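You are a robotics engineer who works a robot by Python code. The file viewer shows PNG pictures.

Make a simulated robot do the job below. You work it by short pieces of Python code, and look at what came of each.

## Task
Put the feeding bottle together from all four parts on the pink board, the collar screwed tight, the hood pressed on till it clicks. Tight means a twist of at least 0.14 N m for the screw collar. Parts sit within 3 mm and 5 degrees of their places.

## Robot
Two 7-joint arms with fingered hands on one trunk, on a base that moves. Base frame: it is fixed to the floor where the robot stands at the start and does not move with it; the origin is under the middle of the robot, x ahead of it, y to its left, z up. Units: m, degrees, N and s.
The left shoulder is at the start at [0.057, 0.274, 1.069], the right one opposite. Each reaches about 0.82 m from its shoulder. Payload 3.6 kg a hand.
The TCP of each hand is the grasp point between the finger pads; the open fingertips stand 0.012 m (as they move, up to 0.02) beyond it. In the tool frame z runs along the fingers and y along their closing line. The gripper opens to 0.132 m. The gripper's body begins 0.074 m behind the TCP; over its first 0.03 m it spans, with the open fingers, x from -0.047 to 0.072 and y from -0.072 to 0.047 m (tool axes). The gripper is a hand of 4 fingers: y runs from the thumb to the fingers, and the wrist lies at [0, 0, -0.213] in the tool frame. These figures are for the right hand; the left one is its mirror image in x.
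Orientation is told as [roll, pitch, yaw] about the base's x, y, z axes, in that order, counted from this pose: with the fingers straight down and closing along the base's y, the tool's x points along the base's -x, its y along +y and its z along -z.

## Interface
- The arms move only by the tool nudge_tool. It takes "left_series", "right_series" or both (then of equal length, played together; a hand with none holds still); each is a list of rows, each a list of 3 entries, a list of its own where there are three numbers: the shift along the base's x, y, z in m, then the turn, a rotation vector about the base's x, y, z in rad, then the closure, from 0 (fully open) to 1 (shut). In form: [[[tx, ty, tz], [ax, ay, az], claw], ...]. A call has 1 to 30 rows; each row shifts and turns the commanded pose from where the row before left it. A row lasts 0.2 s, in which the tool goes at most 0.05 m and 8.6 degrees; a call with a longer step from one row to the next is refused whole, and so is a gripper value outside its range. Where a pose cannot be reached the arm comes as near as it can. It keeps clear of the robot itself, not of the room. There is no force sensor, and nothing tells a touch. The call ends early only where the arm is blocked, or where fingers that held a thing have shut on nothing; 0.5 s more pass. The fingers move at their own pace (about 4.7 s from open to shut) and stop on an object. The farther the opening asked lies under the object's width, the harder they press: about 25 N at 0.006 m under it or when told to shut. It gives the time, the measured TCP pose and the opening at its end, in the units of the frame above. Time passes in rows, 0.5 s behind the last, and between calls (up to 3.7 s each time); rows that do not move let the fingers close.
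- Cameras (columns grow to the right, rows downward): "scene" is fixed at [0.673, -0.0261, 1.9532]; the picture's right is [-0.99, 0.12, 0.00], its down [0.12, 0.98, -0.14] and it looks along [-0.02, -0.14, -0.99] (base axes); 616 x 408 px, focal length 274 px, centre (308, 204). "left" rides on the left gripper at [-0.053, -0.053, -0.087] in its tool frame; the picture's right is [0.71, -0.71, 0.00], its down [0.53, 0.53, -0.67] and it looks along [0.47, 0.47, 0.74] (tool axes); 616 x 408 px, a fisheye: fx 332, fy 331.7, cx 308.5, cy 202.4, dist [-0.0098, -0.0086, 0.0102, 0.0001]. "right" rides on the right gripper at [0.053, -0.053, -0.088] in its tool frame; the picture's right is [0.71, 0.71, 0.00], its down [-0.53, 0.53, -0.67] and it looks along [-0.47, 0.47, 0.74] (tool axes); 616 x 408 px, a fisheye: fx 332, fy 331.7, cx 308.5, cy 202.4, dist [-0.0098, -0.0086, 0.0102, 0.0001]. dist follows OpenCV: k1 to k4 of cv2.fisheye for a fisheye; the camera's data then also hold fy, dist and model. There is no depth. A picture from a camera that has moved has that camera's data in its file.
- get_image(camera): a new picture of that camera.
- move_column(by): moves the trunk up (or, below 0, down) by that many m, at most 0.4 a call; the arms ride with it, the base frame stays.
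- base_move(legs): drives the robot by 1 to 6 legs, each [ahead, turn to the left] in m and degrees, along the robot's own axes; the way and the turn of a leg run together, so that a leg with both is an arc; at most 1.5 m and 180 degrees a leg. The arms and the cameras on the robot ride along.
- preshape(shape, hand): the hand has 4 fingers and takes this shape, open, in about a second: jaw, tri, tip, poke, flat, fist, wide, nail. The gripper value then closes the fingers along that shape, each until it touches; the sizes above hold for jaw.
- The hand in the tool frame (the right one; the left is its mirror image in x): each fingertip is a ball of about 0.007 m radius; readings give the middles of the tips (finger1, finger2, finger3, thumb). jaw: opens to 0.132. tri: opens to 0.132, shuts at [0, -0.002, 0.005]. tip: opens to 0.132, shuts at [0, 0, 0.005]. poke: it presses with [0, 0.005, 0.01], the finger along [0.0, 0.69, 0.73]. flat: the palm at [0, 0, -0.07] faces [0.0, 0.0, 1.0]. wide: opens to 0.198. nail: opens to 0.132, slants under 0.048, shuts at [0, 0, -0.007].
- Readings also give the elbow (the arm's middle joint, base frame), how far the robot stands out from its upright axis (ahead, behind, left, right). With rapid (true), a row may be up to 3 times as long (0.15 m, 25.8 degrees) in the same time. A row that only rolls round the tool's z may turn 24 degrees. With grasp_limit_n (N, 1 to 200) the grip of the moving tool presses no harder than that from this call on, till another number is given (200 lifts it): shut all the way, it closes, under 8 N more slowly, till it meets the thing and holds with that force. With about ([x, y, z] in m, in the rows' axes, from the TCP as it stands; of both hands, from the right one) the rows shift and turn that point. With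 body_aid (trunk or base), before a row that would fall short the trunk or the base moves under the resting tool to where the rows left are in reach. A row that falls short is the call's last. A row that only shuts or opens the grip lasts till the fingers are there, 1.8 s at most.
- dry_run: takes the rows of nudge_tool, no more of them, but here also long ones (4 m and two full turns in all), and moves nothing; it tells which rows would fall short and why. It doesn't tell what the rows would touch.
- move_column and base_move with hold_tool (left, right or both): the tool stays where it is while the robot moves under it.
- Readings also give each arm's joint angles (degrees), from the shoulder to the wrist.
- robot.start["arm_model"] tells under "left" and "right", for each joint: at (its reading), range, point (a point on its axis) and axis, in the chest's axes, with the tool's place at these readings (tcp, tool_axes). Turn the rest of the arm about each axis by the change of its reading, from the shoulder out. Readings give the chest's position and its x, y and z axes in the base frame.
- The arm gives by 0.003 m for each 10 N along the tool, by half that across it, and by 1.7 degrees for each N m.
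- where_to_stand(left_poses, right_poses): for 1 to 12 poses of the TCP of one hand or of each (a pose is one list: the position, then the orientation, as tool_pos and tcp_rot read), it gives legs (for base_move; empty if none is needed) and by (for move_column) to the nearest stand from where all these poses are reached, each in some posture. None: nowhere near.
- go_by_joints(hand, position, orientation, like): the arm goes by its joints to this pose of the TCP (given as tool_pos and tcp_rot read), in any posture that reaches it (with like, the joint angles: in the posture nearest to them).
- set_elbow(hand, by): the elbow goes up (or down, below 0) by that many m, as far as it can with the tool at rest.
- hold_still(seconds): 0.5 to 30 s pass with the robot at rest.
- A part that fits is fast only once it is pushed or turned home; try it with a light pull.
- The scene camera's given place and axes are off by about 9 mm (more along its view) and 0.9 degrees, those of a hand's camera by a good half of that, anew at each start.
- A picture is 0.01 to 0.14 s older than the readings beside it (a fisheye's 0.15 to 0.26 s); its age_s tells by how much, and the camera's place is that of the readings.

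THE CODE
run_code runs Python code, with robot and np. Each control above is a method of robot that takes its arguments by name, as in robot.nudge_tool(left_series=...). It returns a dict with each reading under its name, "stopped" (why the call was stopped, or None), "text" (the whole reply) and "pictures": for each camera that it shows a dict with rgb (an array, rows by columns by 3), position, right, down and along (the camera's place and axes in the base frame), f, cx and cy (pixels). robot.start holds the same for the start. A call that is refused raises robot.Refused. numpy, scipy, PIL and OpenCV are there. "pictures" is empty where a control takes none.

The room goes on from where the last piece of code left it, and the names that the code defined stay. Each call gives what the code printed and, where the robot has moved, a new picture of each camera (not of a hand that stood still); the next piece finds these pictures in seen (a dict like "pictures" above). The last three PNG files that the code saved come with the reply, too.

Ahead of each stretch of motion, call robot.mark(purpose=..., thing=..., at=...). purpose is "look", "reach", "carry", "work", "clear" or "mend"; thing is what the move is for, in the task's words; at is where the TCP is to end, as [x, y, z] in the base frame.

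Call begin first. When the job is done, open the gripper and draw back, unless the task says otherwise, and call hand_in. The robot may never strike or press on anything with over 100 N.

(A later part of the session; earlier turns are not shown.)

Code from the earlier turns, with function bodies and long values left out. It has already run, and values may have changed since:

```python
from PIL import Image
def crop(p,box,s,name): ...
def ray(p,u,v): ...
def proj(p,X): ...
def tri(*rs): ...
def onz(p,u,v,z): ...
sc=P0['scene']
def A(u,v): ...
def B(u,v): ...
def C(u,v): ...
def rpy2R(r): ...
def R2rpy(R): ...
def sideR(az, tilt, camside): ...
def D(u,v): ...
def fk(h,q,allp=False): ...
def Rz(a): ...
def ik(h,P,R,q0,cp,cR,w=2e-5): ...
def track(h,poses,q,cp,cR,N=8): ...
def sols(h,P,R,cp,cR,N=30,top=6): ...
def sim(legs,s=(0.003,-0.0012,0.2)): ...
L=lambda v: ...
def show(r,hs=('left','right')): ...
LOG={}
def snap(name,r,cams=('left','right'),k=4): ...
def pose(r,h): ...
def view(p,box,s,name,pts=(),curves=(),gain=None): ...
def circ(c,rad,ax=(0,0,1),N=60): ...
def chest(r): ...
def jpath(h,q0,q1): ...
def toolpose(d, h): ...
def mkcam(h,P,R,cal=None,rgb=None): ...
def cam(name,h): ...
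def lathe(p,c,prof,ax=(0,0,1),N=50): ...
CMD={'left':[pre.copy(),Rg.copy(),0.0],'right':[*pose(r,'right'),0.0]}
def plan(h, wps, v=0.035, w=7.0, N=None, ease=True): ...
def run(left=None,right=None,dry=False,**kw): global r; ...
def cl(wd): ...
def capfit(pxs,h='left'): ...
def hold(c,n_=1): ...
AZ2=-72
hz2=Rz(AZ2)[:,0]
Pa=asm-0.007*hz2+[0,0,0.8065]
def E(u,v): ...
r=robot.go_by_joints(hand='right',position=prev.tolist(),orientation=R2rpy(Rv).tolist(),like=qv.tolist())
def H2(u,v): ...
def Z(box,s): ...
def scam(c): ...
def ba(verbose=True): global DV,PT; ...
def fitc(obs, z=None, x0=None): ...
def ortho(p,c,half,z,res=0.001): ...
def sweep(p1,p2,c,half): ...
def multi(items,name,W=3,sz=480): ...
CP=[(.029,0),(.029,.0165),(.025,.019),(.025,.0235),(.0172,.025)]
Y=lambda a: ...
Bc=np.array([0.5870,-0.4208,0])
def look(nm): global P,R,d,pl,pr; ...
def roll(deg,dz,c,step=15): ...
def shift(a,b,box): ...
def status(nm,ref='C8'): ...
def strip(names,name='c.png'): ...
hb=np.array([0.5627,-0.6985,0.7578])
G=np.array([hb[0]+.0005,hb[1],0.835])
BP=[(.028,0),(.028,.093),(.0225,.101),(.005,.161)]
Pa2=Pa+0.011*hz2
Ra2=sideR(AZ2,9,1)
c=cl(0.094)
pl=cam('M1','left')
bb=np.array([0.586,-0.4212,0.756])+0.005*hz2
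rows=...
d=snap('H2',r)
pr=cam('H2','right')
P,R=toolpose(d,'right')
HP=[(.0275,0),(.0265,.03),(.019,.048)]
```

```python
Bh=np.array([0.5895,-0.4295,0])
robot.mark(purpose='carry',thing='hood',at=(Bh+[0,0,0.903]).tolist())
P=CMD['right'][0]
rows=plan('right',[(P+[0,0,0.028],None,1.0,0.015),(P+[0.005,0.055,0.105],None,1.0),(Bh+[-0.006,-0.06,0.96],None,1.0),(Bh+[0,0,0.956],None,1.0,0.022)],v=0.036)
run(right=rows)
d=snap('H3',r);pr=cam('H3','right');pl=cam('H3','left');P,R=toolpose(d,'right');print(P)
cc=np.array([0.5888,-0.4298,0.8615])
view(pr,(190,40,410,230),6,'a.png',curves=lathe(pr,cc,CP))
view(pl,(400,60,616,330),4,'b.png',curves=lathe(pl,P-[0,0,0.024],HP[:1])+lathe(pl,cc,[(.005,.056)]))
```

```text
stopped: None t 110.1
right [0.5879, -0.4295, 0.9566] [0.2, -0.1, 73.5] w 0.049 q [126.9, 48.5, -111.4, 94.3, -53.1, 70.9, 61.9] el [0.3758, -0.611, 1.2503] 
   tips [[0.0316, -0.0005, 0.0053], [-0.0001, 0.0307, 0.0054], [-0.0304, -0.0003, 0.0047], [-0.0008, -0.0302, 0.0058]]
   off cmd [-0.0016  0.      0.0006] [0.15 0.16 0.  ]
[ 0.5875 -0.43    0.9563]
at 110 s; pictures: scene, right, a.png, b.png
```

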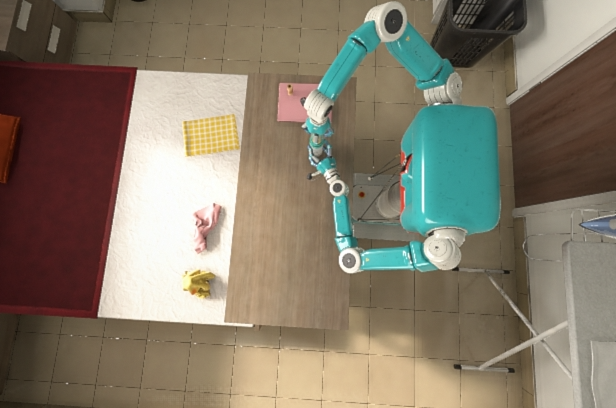

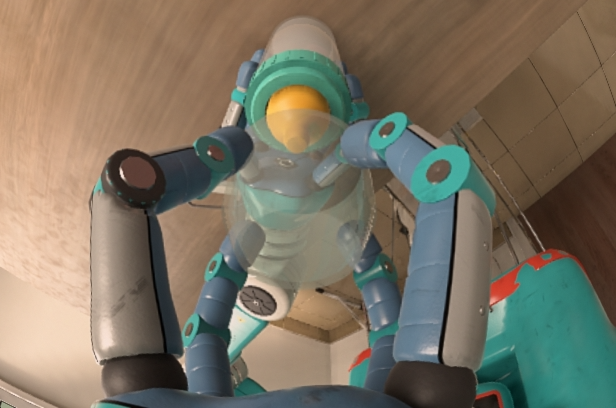

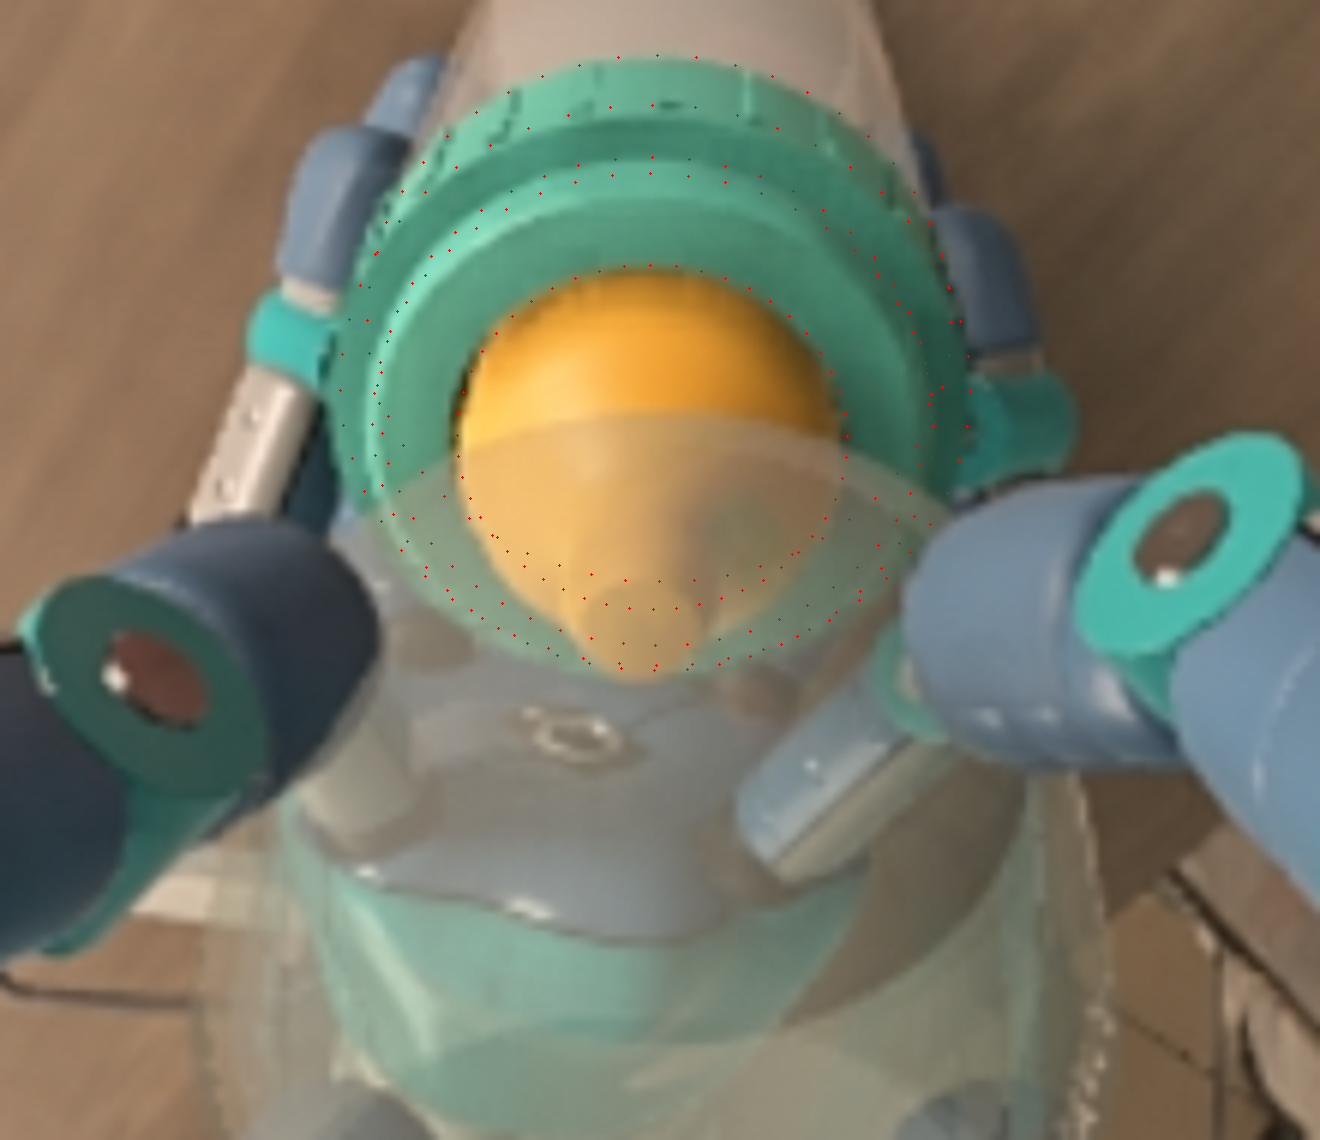

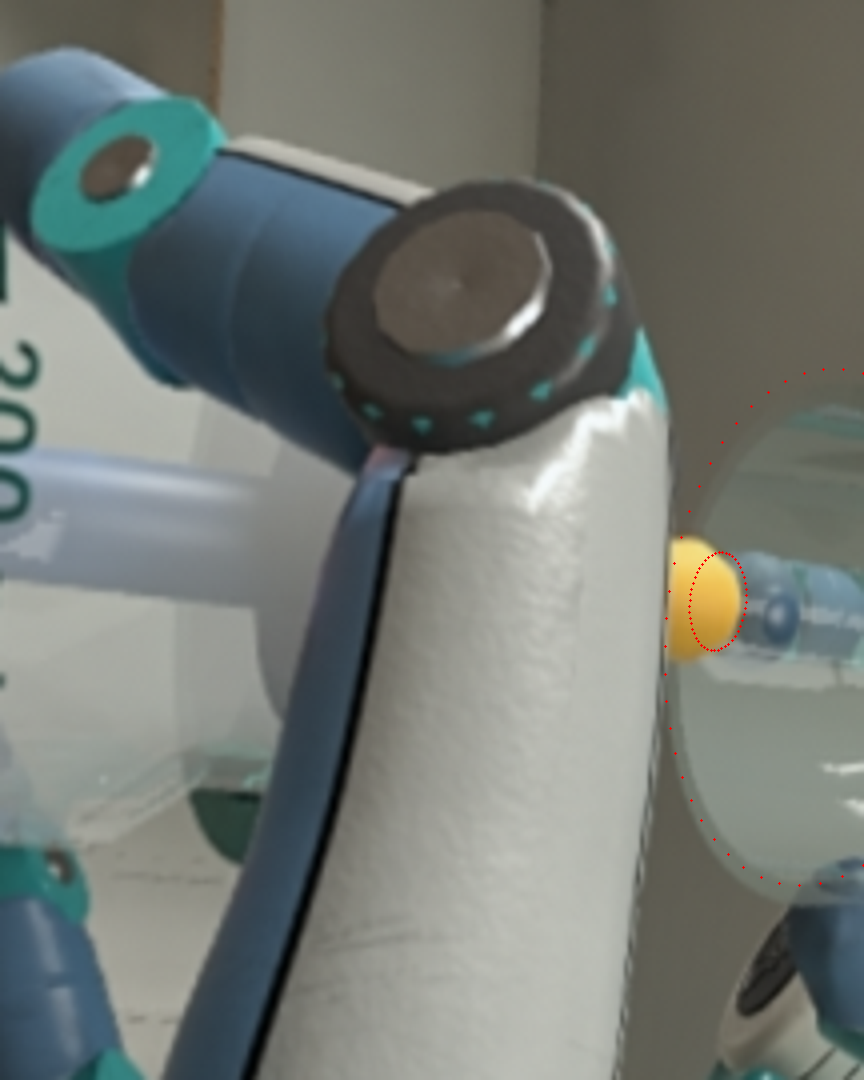

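```python
Bh=Bh+[0.003,-0.001,0]
rows=plan('right',[(Bh+[0,0,0.94],None,1.0,0.009),(Bh+[0,0,0.914],None,1.0,0.008)])
run(right=rows)
look('H4')
view(pr,(190,60,410,300),5,'a.png',curves=lathe(pr,cc,CP[2:]))
view(pl,(400,60,616,330),4,'b.png',curves=lathe(pl,P-[0,0,0.024],HP)+lathe(pl,cc,[(.005,.056)]))
```

```text
stopped: None t 111.8
right [0.5909, -0.4317, 0.9147] [0.2, -0.1, 73.5] w 0.049 q [123.2, 47.1, -112.9, 95.6, -56.4, 66.2, 63.2] el [0.3901, -0.6119, 1.2317] 
   tips [[0.0316, -0.0005, 0.0053], [-0.0001, 0.0307, 0.0054], [-0.0304, -0.0003, 0.0047], [-0.0008, -0.0302, 0.0058]]
   off cmd [-0.0016 -0.0012  0.0007] [0.15 0.16 0.  ]
R mean [ 0.5911 -0.4322  0.9147] [-0.0014 -0.0017  0.0007] [0.19 0.2  0.02]
L mean [ 0.5868 -0.4225  0.8063] [ 0.      0.0005 -0.0002] [0.39 0.15 0.05] [[-0.0451, -0.0004, 0.0053], [0.0002, 0.0419, 0.0055], [0.0428, 0.0002, 0.0046], [0.0005, -0.0466, 0.0052]]
at 112 s; pictures: scene, right, a.png, b.png
```

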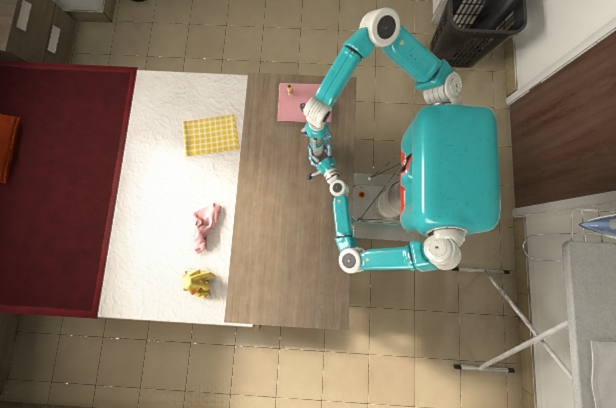

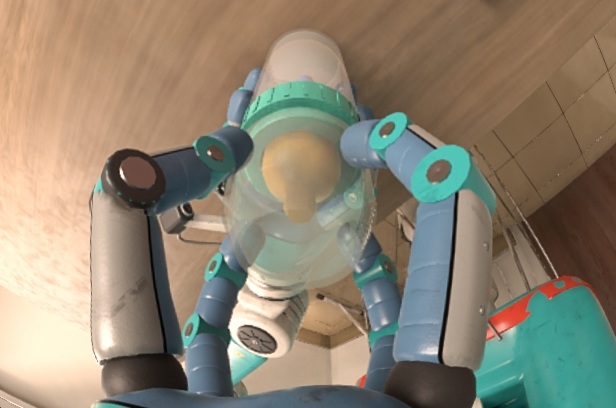

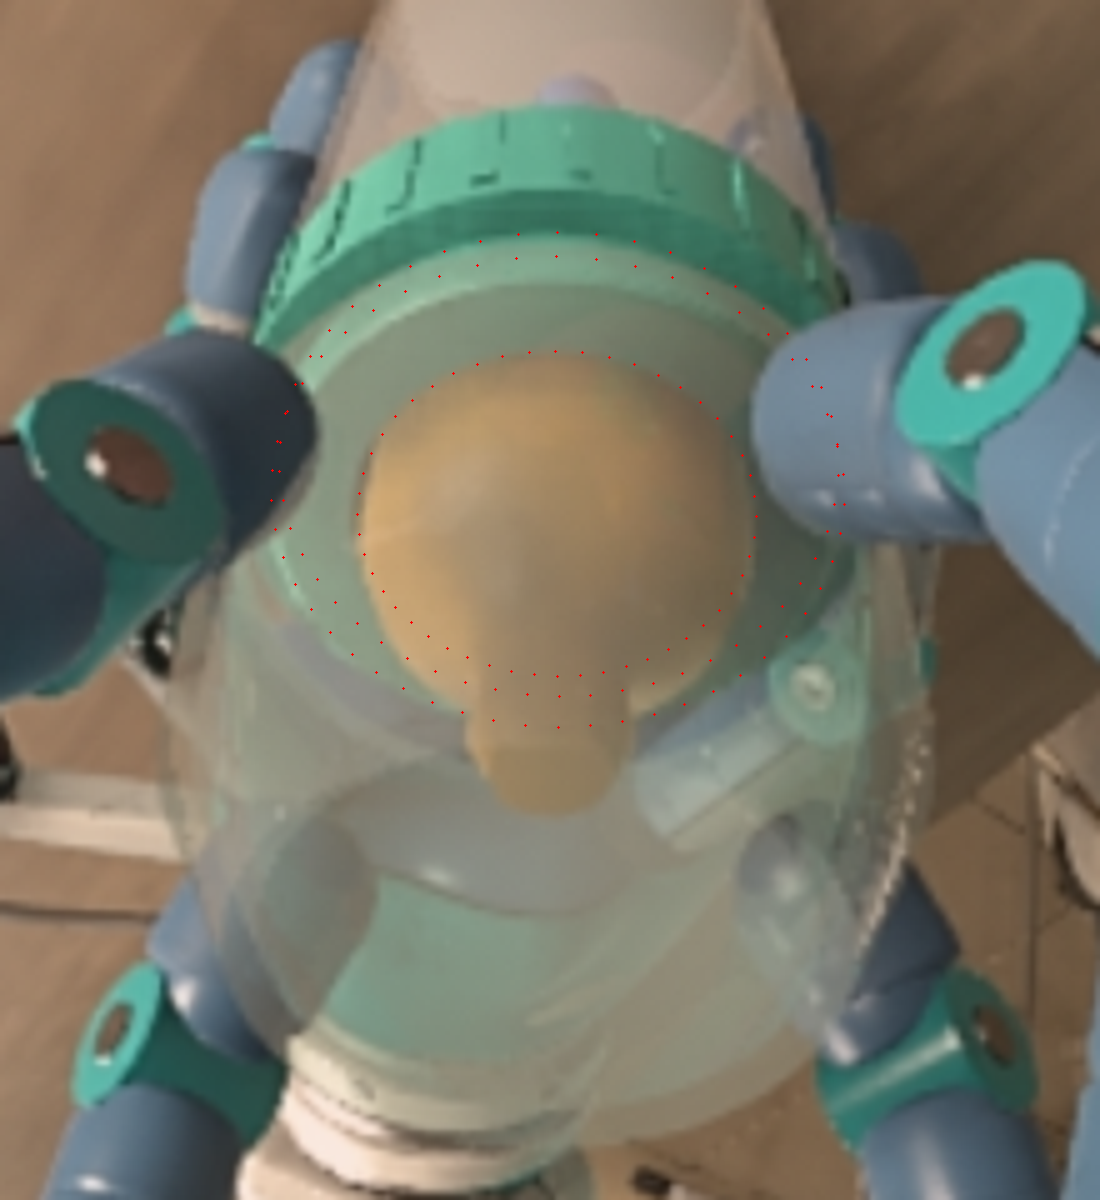

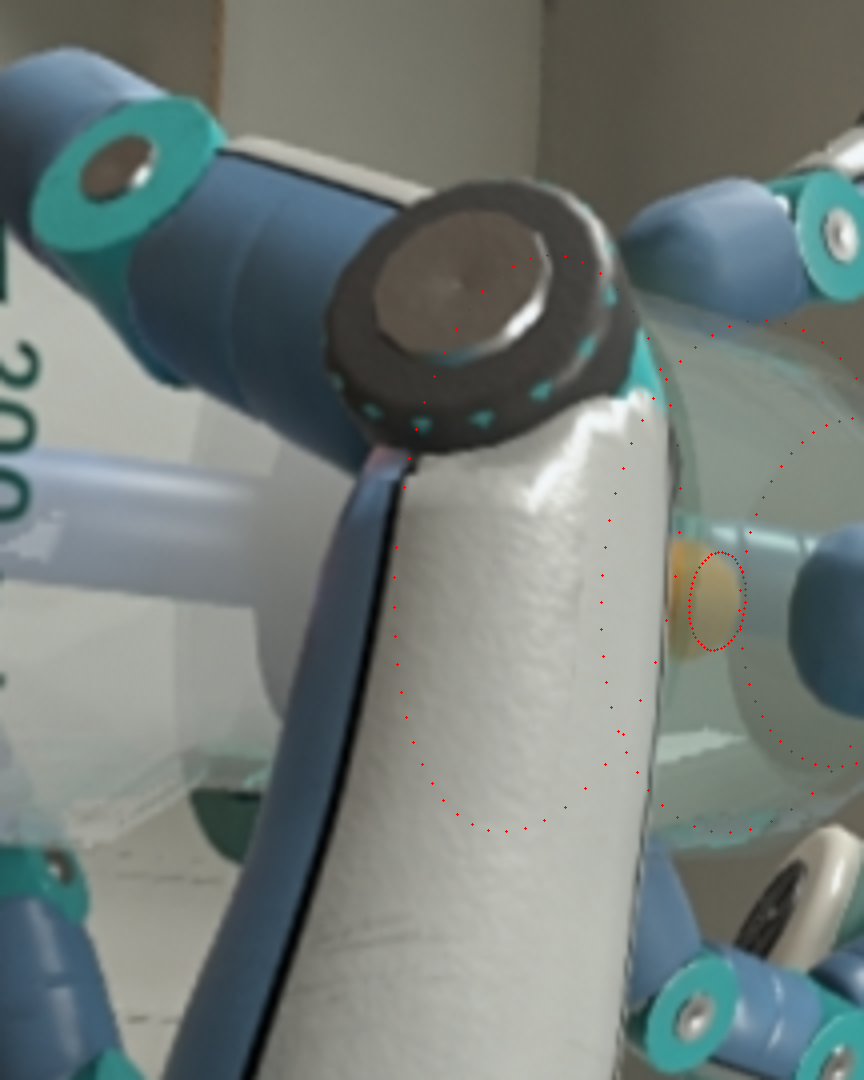

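```python
Bh=Bh+[-0.001,0.0011,0]
robot.mark(purpose='work',thing='hood',at=(Bh+[0,0,0.903]).tolist())
rows=plan('right',[(Bh+[0,0,0.912],None,1.0,0.002),(Bh+[0,0,0.897],None,1.0,0.0025)])
run(right=rows)
look('H5')
view(pr,(190,60,410,300),5,'a.png',curves=lathe(pr,cc,CP[2:]))
view(pl,(400,60,616,330),4,'b.png',curves=lathe(pl,P-[0,0,0.024],HP)+lathe(pl,cc,[(.005,.056)]))
```

```text
stopped: None t 113.9
right [0.591, -0.4301, 0.9028] [-0.1, 0.0, 73.7] w 0.0491 q [122.2, 46.5, -113.3, 96.1, -57.6, 64.6, 64.1] el [0.3945, -0.609, 1.2279] 
   tips [[0.0313, -0.0001, 0.0044], [-0.0001, 0.0315, 0.004], [-0.0304, -0.0003, 0.0047], [-0.0008, -0.0302, 0.0058]]
   off cmd [-0.0005 -0.0007  0.0058] [-0.03 -0.1   0.2 ]
R mean [ 0.5911 -0.4311  0.9027] [-0.0004 -0.0017  0.0057] [ 0.05 -0.08  0.18]
L mean [ 0.5869 -0.4223  0.8062] [ 0.0002  0.0007 -0.0003] [0.47 0.21 0.19] [[-0.0451, -0.0004, 0.0053], [0.0002, 0.0419, 0.0055], [0.0428, 0.0002, 0.0046], [0.0005, -0.0466, 0.0052]]
at 114 s; pictures: scene, right, a.png, b.png
```

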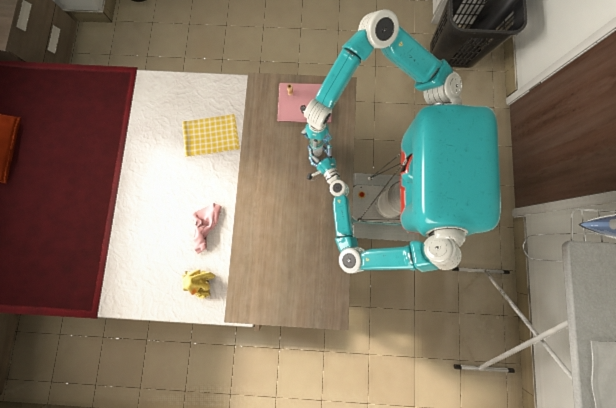

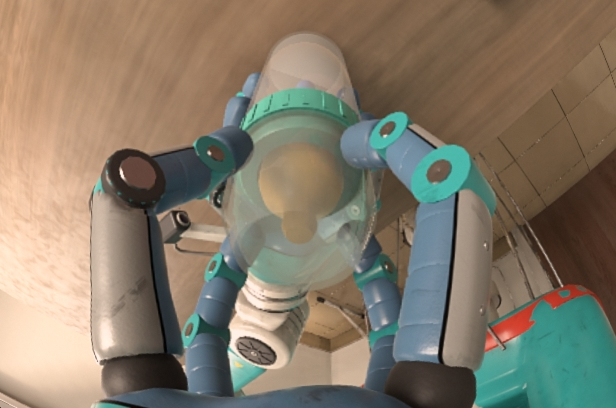

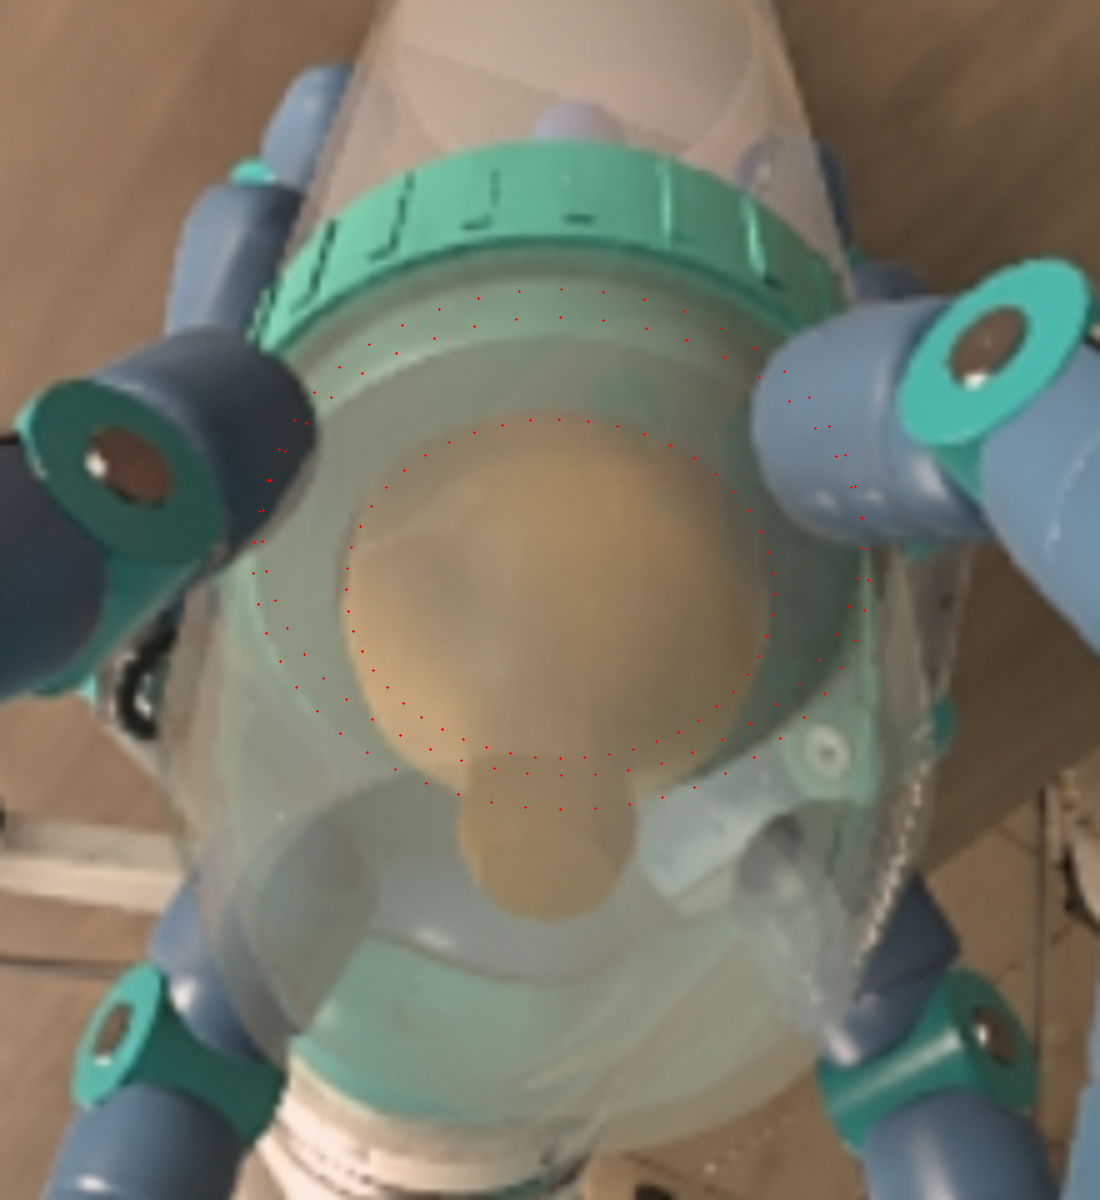

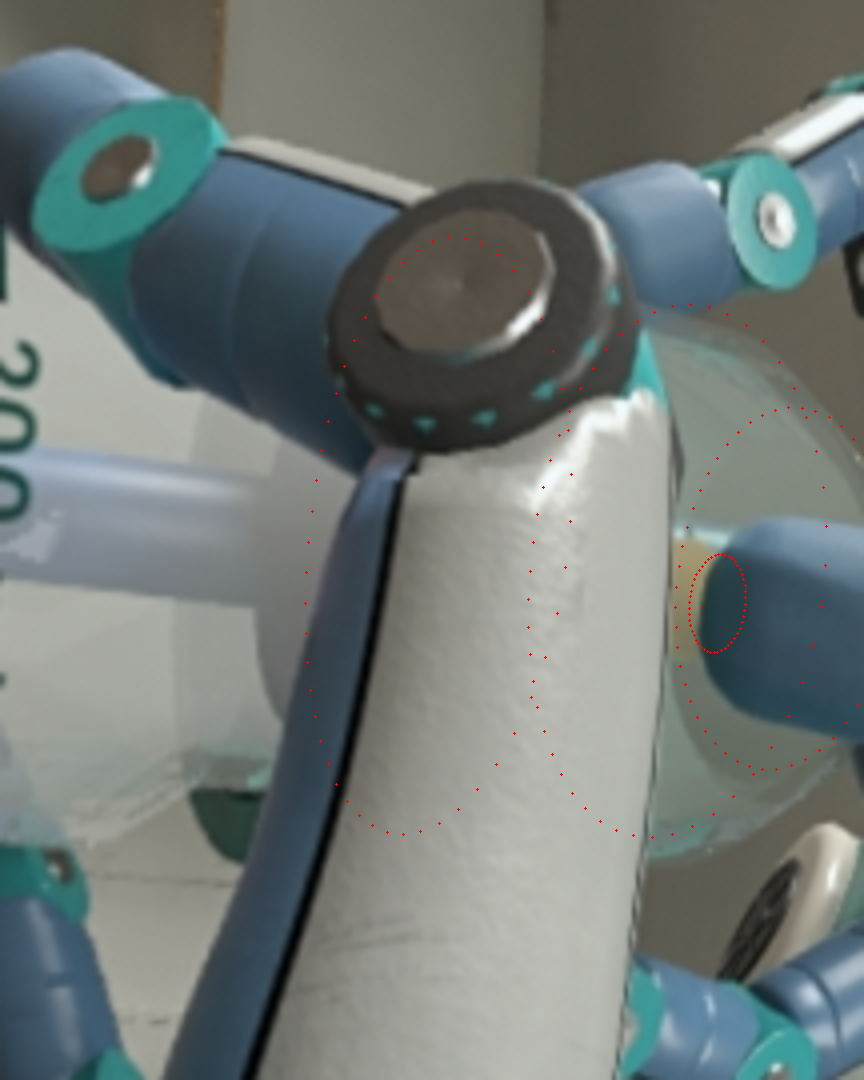

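```python
run(right=plan('right',[(Bh+[0,0,0.893],None,1.0)],N=2))
look('H6')
run(right=plan('right',[(Bh+[0,0,0.9062],None,1.0)],N=5))
look('H7')
o=np.hstack([LOG[k]['right']['rgb'][70:300,235:365] for k in ('H5','H6','H7')]);Image.fromarray(o).resize((o.shape[1]*4,o.shape[0]*4),Image.BICUBIC).save('c.png')
for k in ('H6','H7'):
    print(k,'collar in right cam',shift(LOG['H5']['right'],LOG[k]['right'],(262,84,340,106)),'teat',shift(LOG['H5']['right'],LOG[k]['right'],(275,215,325,250)),'hood top',shift(LOG['H5']['right'],LOG[k]['right'],(270,280,335,296)),'left bg',shift(LOG['H5']['left'],LOG[k]['left'],(262,9,360,60)))
```

```text
stopped: None t 114.8
right [0.5912, -0.43, 0.9023] [-0.2, 0.0, 73.7] w 0.0491 q [122.1, 46.5, -113.3, 96.1, -57.7, 64.5, 64.1] el [0.3945, -0.609, 1.2279] 
   tips [[0.0313, -0.0001, 0.0044], [-0.0001, 0.0315, 0.004], [-0.0296, 0.0001, 0.0047], [-0.0008, -0.0302, 0.0058]]
   off cmd [-0.0003 -0.0006  0.0093] [-0.06 -0.19  0.2 ]
R mean [ 0.5912 -0.431   0.9022] [-0.0003 -0.0016  0.0092] [ 0.05 -0.18  0.17]
L mean [ 0.5866 -0.4217  0.8057] [-0.0002  0.0013 -0.0008] [0.48 0.26 0.26] [[-0.0451, -0.0004, 0.0053], [0.0002, 0.0419, 0.0055], [0.0428, 0.0002, 0.0046], [0.0005, -0.0466, 0.0052]]
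stopped: None t 116.3
right [0.5901, -0.4298, 0.9051] [0.2, 0.0, 73.5] w 0.049 q [122.4, 46.8, -113.1, 96.2, -57.4, 65.1, 64.0] el [0.3894, -0.6136, 1.2265] 
   tips [[0.0313, -0.0001, 0.0044], [-0.0004, 0.0311, 0.0049], [-0.0299, -0.0003, 0.0051], [-0.0008, -0.0302, 0.0058]]
   off cmd [-0.0014 -0.0004 -0.0011] [ 0.06  0.19 -0.  ]
R mean [ 0.59   -0.4313  0.9052] [-0.0015 -0.0019 -0.001 ] [0.09 0.19 0.04]
L mean [ 0.5861 -0.4233  0.8072] [-0.0007 -0.0003  0.0007] [0.26 0.18 0.08] [[-0.0451, -0.0004, 0.0053], [0.0002, 0.0419, 0.0055], [0.0428, 0.0002, 0.0046], [0.0005, -0.0466, 0.0052]]
H6 collar in right cam [0.11 0.37 0.93] teat [0.14 0.67 0.98] hood top [-0.42  0.54  0.89] left bg [0.42 0.06 0.98]
H7 collar in right cam [-0.47 -0.93  0.84] teat [-0.19 -1.42  0.96] hood top [-0.74 -1.57  0.93] left bg [-1.84 -1.06  0.97]
at 116 s; pictures: scene, a.png, b.png, c.png
```

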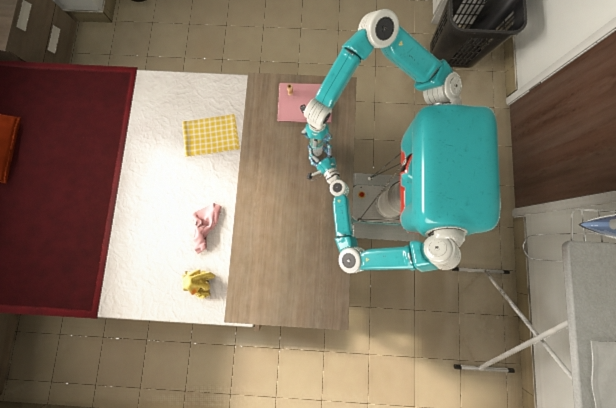

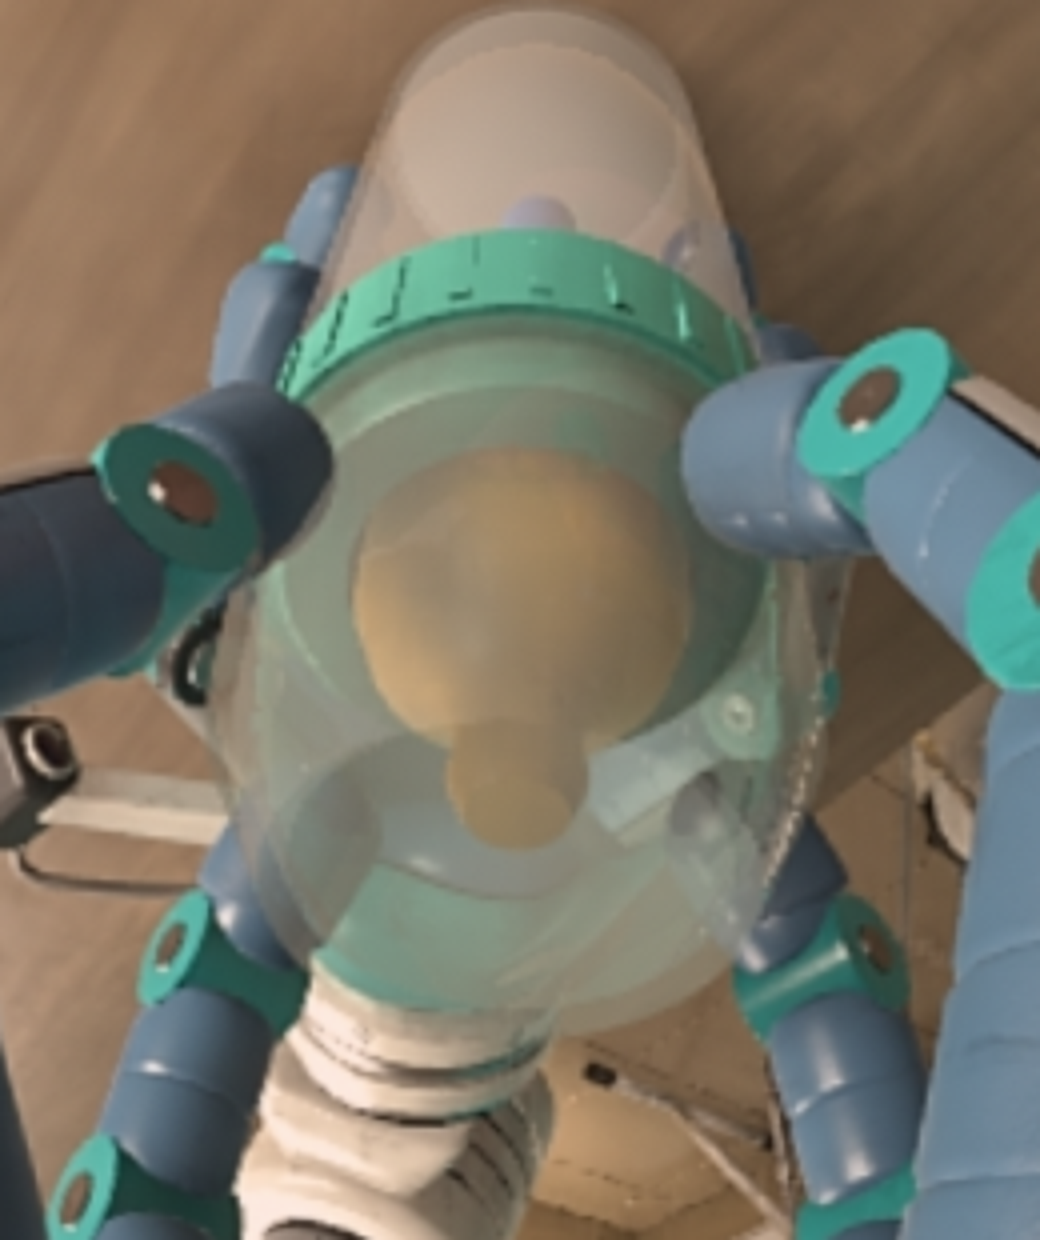

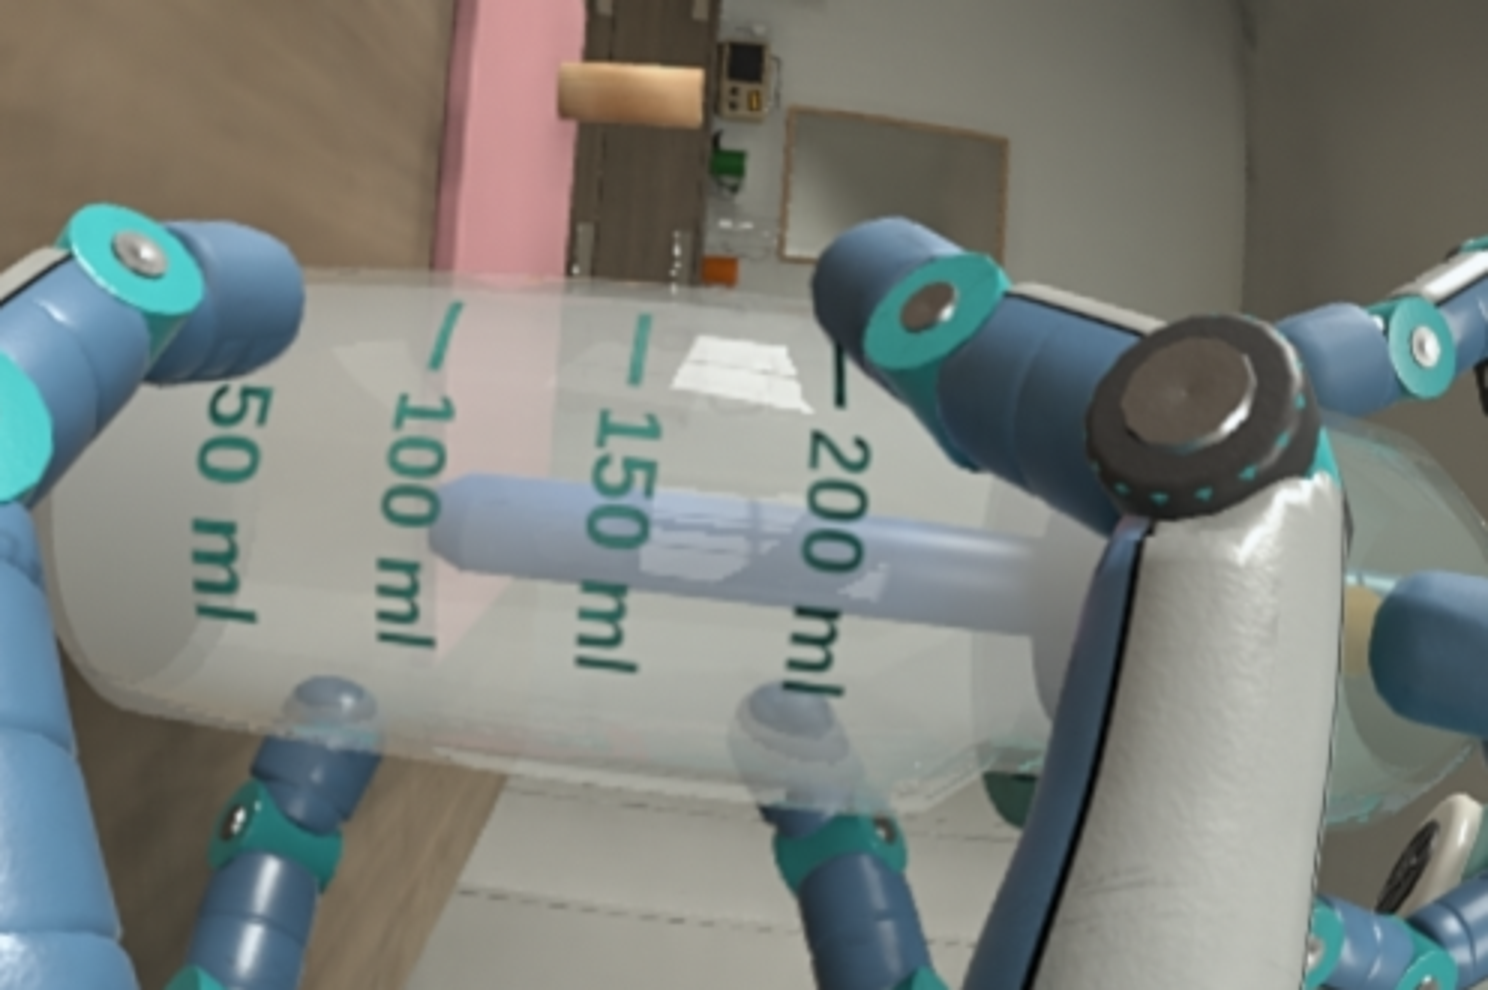

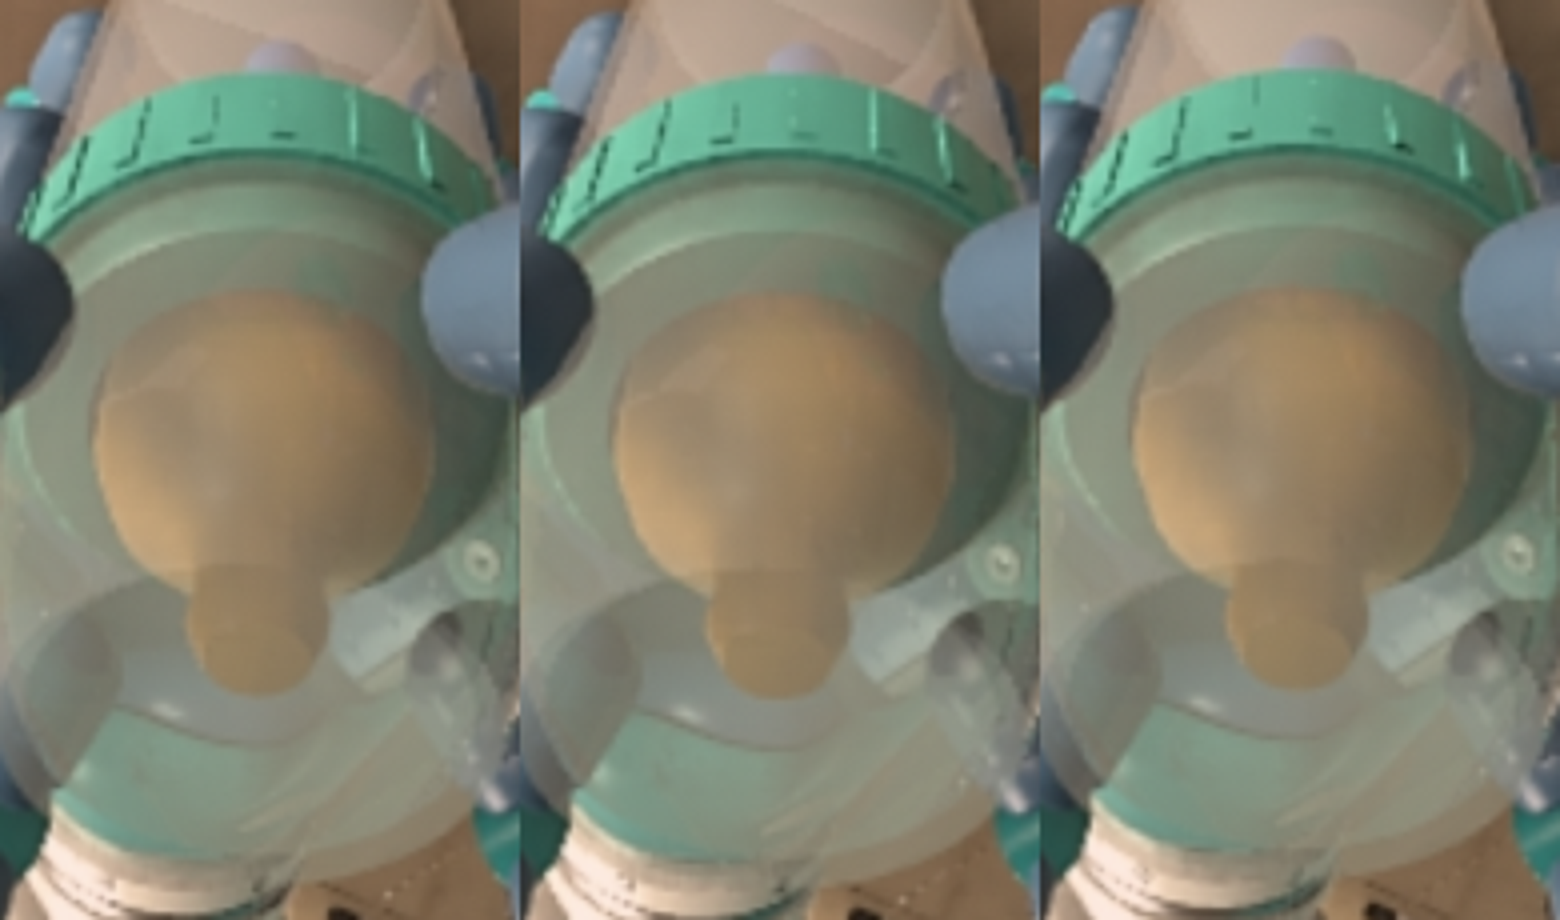

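```python
cr=cl(0.085);cL=cl(0.100)
GR=Bh+[-0.06,-0.07,1.0];GLf=Pa2-0.115*hz2+[0,0,0.05]
robot.mark(purpose='clear',thing='hood',at=GR.tolist())
run(right=[[[0,0,-0.0025],[0,0,0],1.0]]+hold(cl(0.072)))
robot.mark(purpose='clear',thing='feeding bottle',at=GLf.tolist())
rr=plan('right',[(Bh+[0,0,0.95],None,cr,0.012),(Bh+[-0.012,-0.015,0.975],None,cl(0.1),0.02),(GR,None,cl(0.12),0.022)])
ll=plan('left',[(Pa2-0.045*hz2+[0,0,0.008],None,cL,0.012),(GLf,None,cL,0.02)])
for x in ll:x[2]=cL
ll=[[[0,0,0],[0,0,0],cL]]*3+[[[0,0,0.0007],[0,0,0],cL]]*4+ll
run(left=ll,right=rr)
d=snap('End',r,('left','right','scene'),k=6);pl=cam('End','left')
im=Image.fromarray(d['left']['rgb']).crop((150,0,470,150)).rotate(90,expand=True);im.resize((im.width*4,im.height*4),Image.BICUBIC).save('a.png')
o=np.hstack([np.asarray(x['rgb'])[60:335,170:365] for x in (sc,d['scene'])]).astype('uint8');Image.fromarray(o).resize((o.shape[1]*3,o.shape[0]*3),Image.BICUBIC).save('b.png')
```

```text
stopped: None t 118.0
right [0.5905, -0.4297, 0.9033] [0.3, -0.1, 73.5] w 0.0715 q [122.2, 46.6, -113.0, 96.1, -57.4, 65.0, 64.1] el [0.3916, -0.6098, 1.2266] 
   tips [[0.0418, -0.0006, 0.0054], [-0.0003, 0.042, 0.0048], [-0.042, 0.0003, 0.0054], [-0.0001, -0.0418, 0.0053]]
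   off cmd [-0.001  -0.0003 -0.0004] [0.18 0.26 0.  ]
stopped: None t 121.5
left [0.551, -0.3138, 0.8587] [-76.9, 44.3, 27.4] w 0.1016 q [54.3, 43.6, -71.8, 124.3, -10.8, -28.8, -62.8] el [0.5071, 0.1753, 0.9099] 
   tips [[-0.0573, 0.0009, 0.0054], [0.0005, 0.0567, 0.0064], [0.0578, -0.0002, 0.0054], [0.0004, -0.0569, 0.0046]]
right [0.5304, -0.5007, 1.0015] [0.3, -0.1, 73.5] w 0.1188 q [132.9, 65.7, -112.2, 106.4, -54.0, 76.9, 59.3] el [0.3055, -0.6743, 1.2626] 
   tips [[0.066, 0.0, 0.0054], [0.0, 0.0671, 0.0048], [-0.0671, 0.0007, 0.0054], [-0.0005, -0.067, 0.0048]]
   off cmd [-0.0003 -0.0002 -0.0006] [0.3  0.16 0.18]
   off cmd [-0.0011 -0.0013  0.0015] [0.18 0.26 0.  ]
at 121 s; pictures: scene, right, left, a.png, b.png
```

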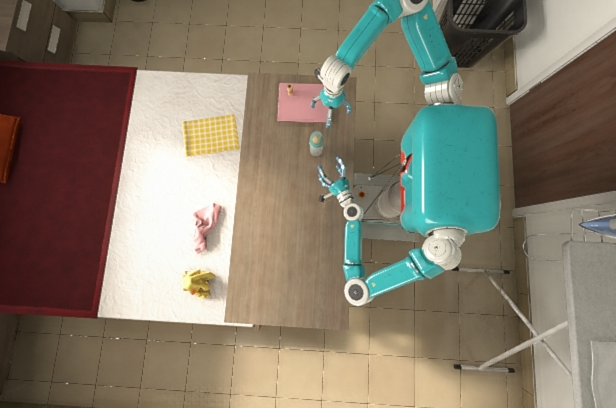

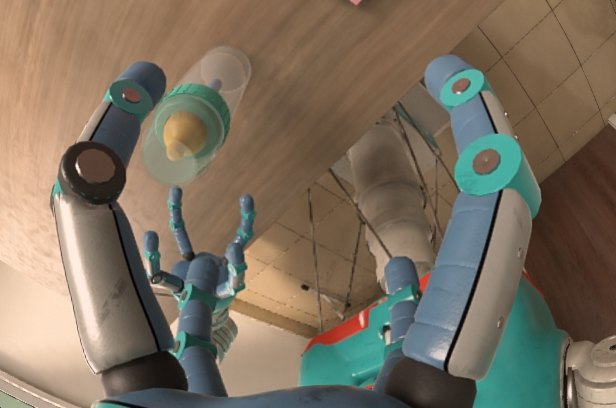

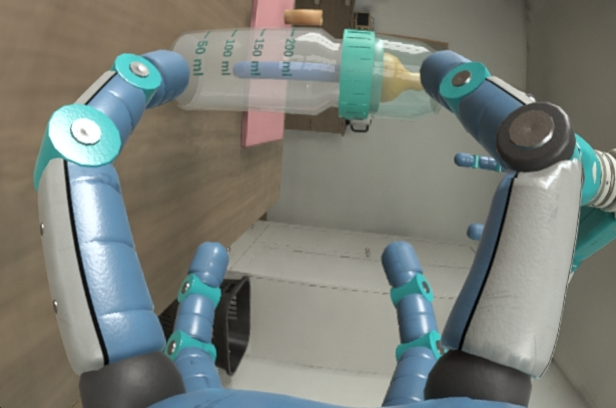

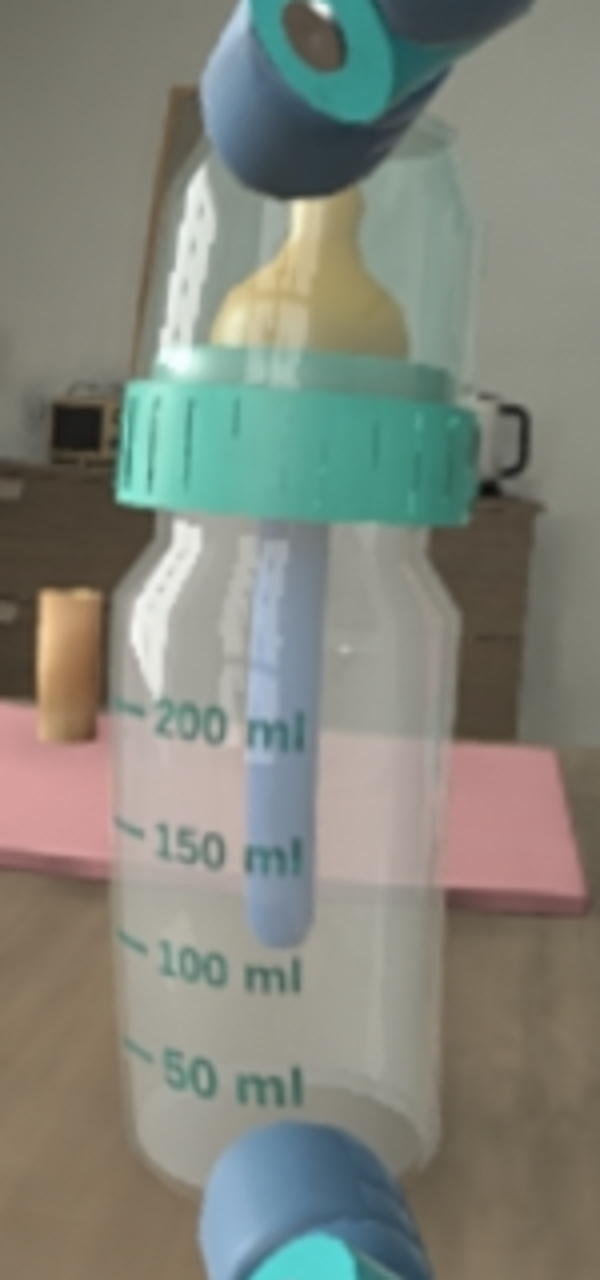

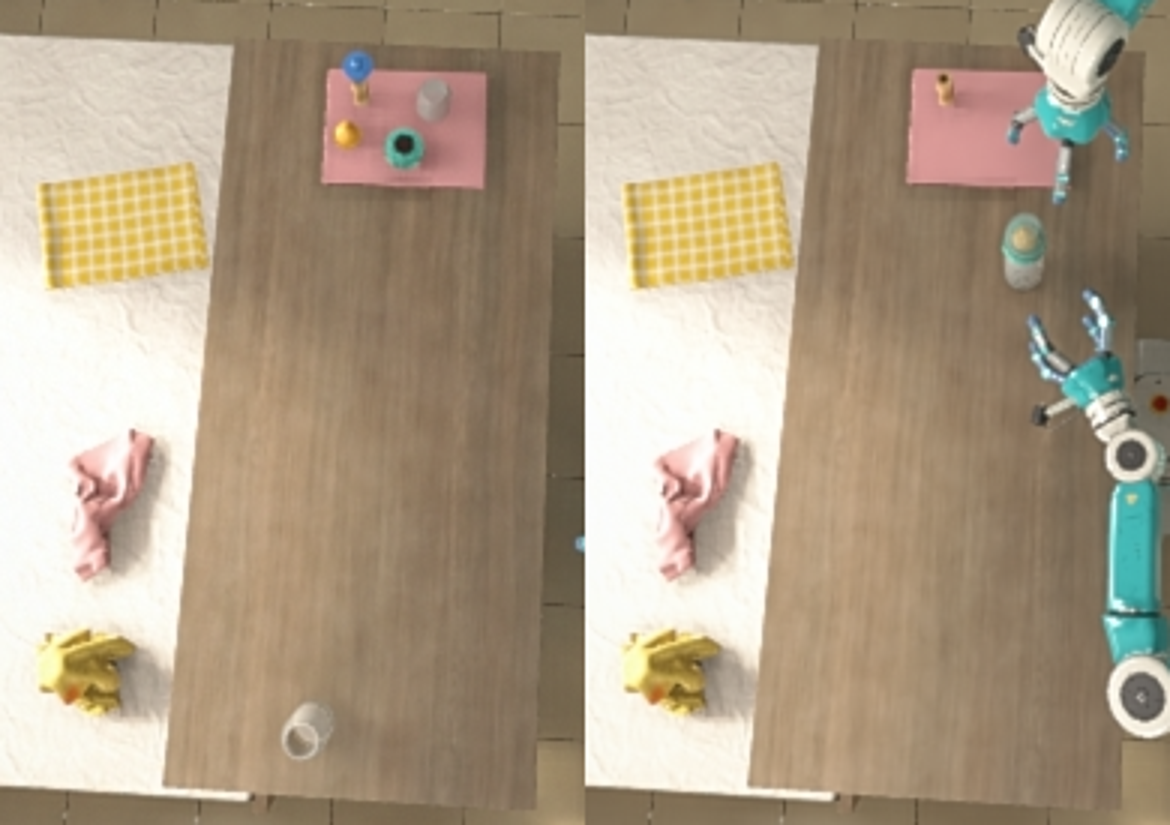

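Request:
hand_in()

```text
Handed in.
```

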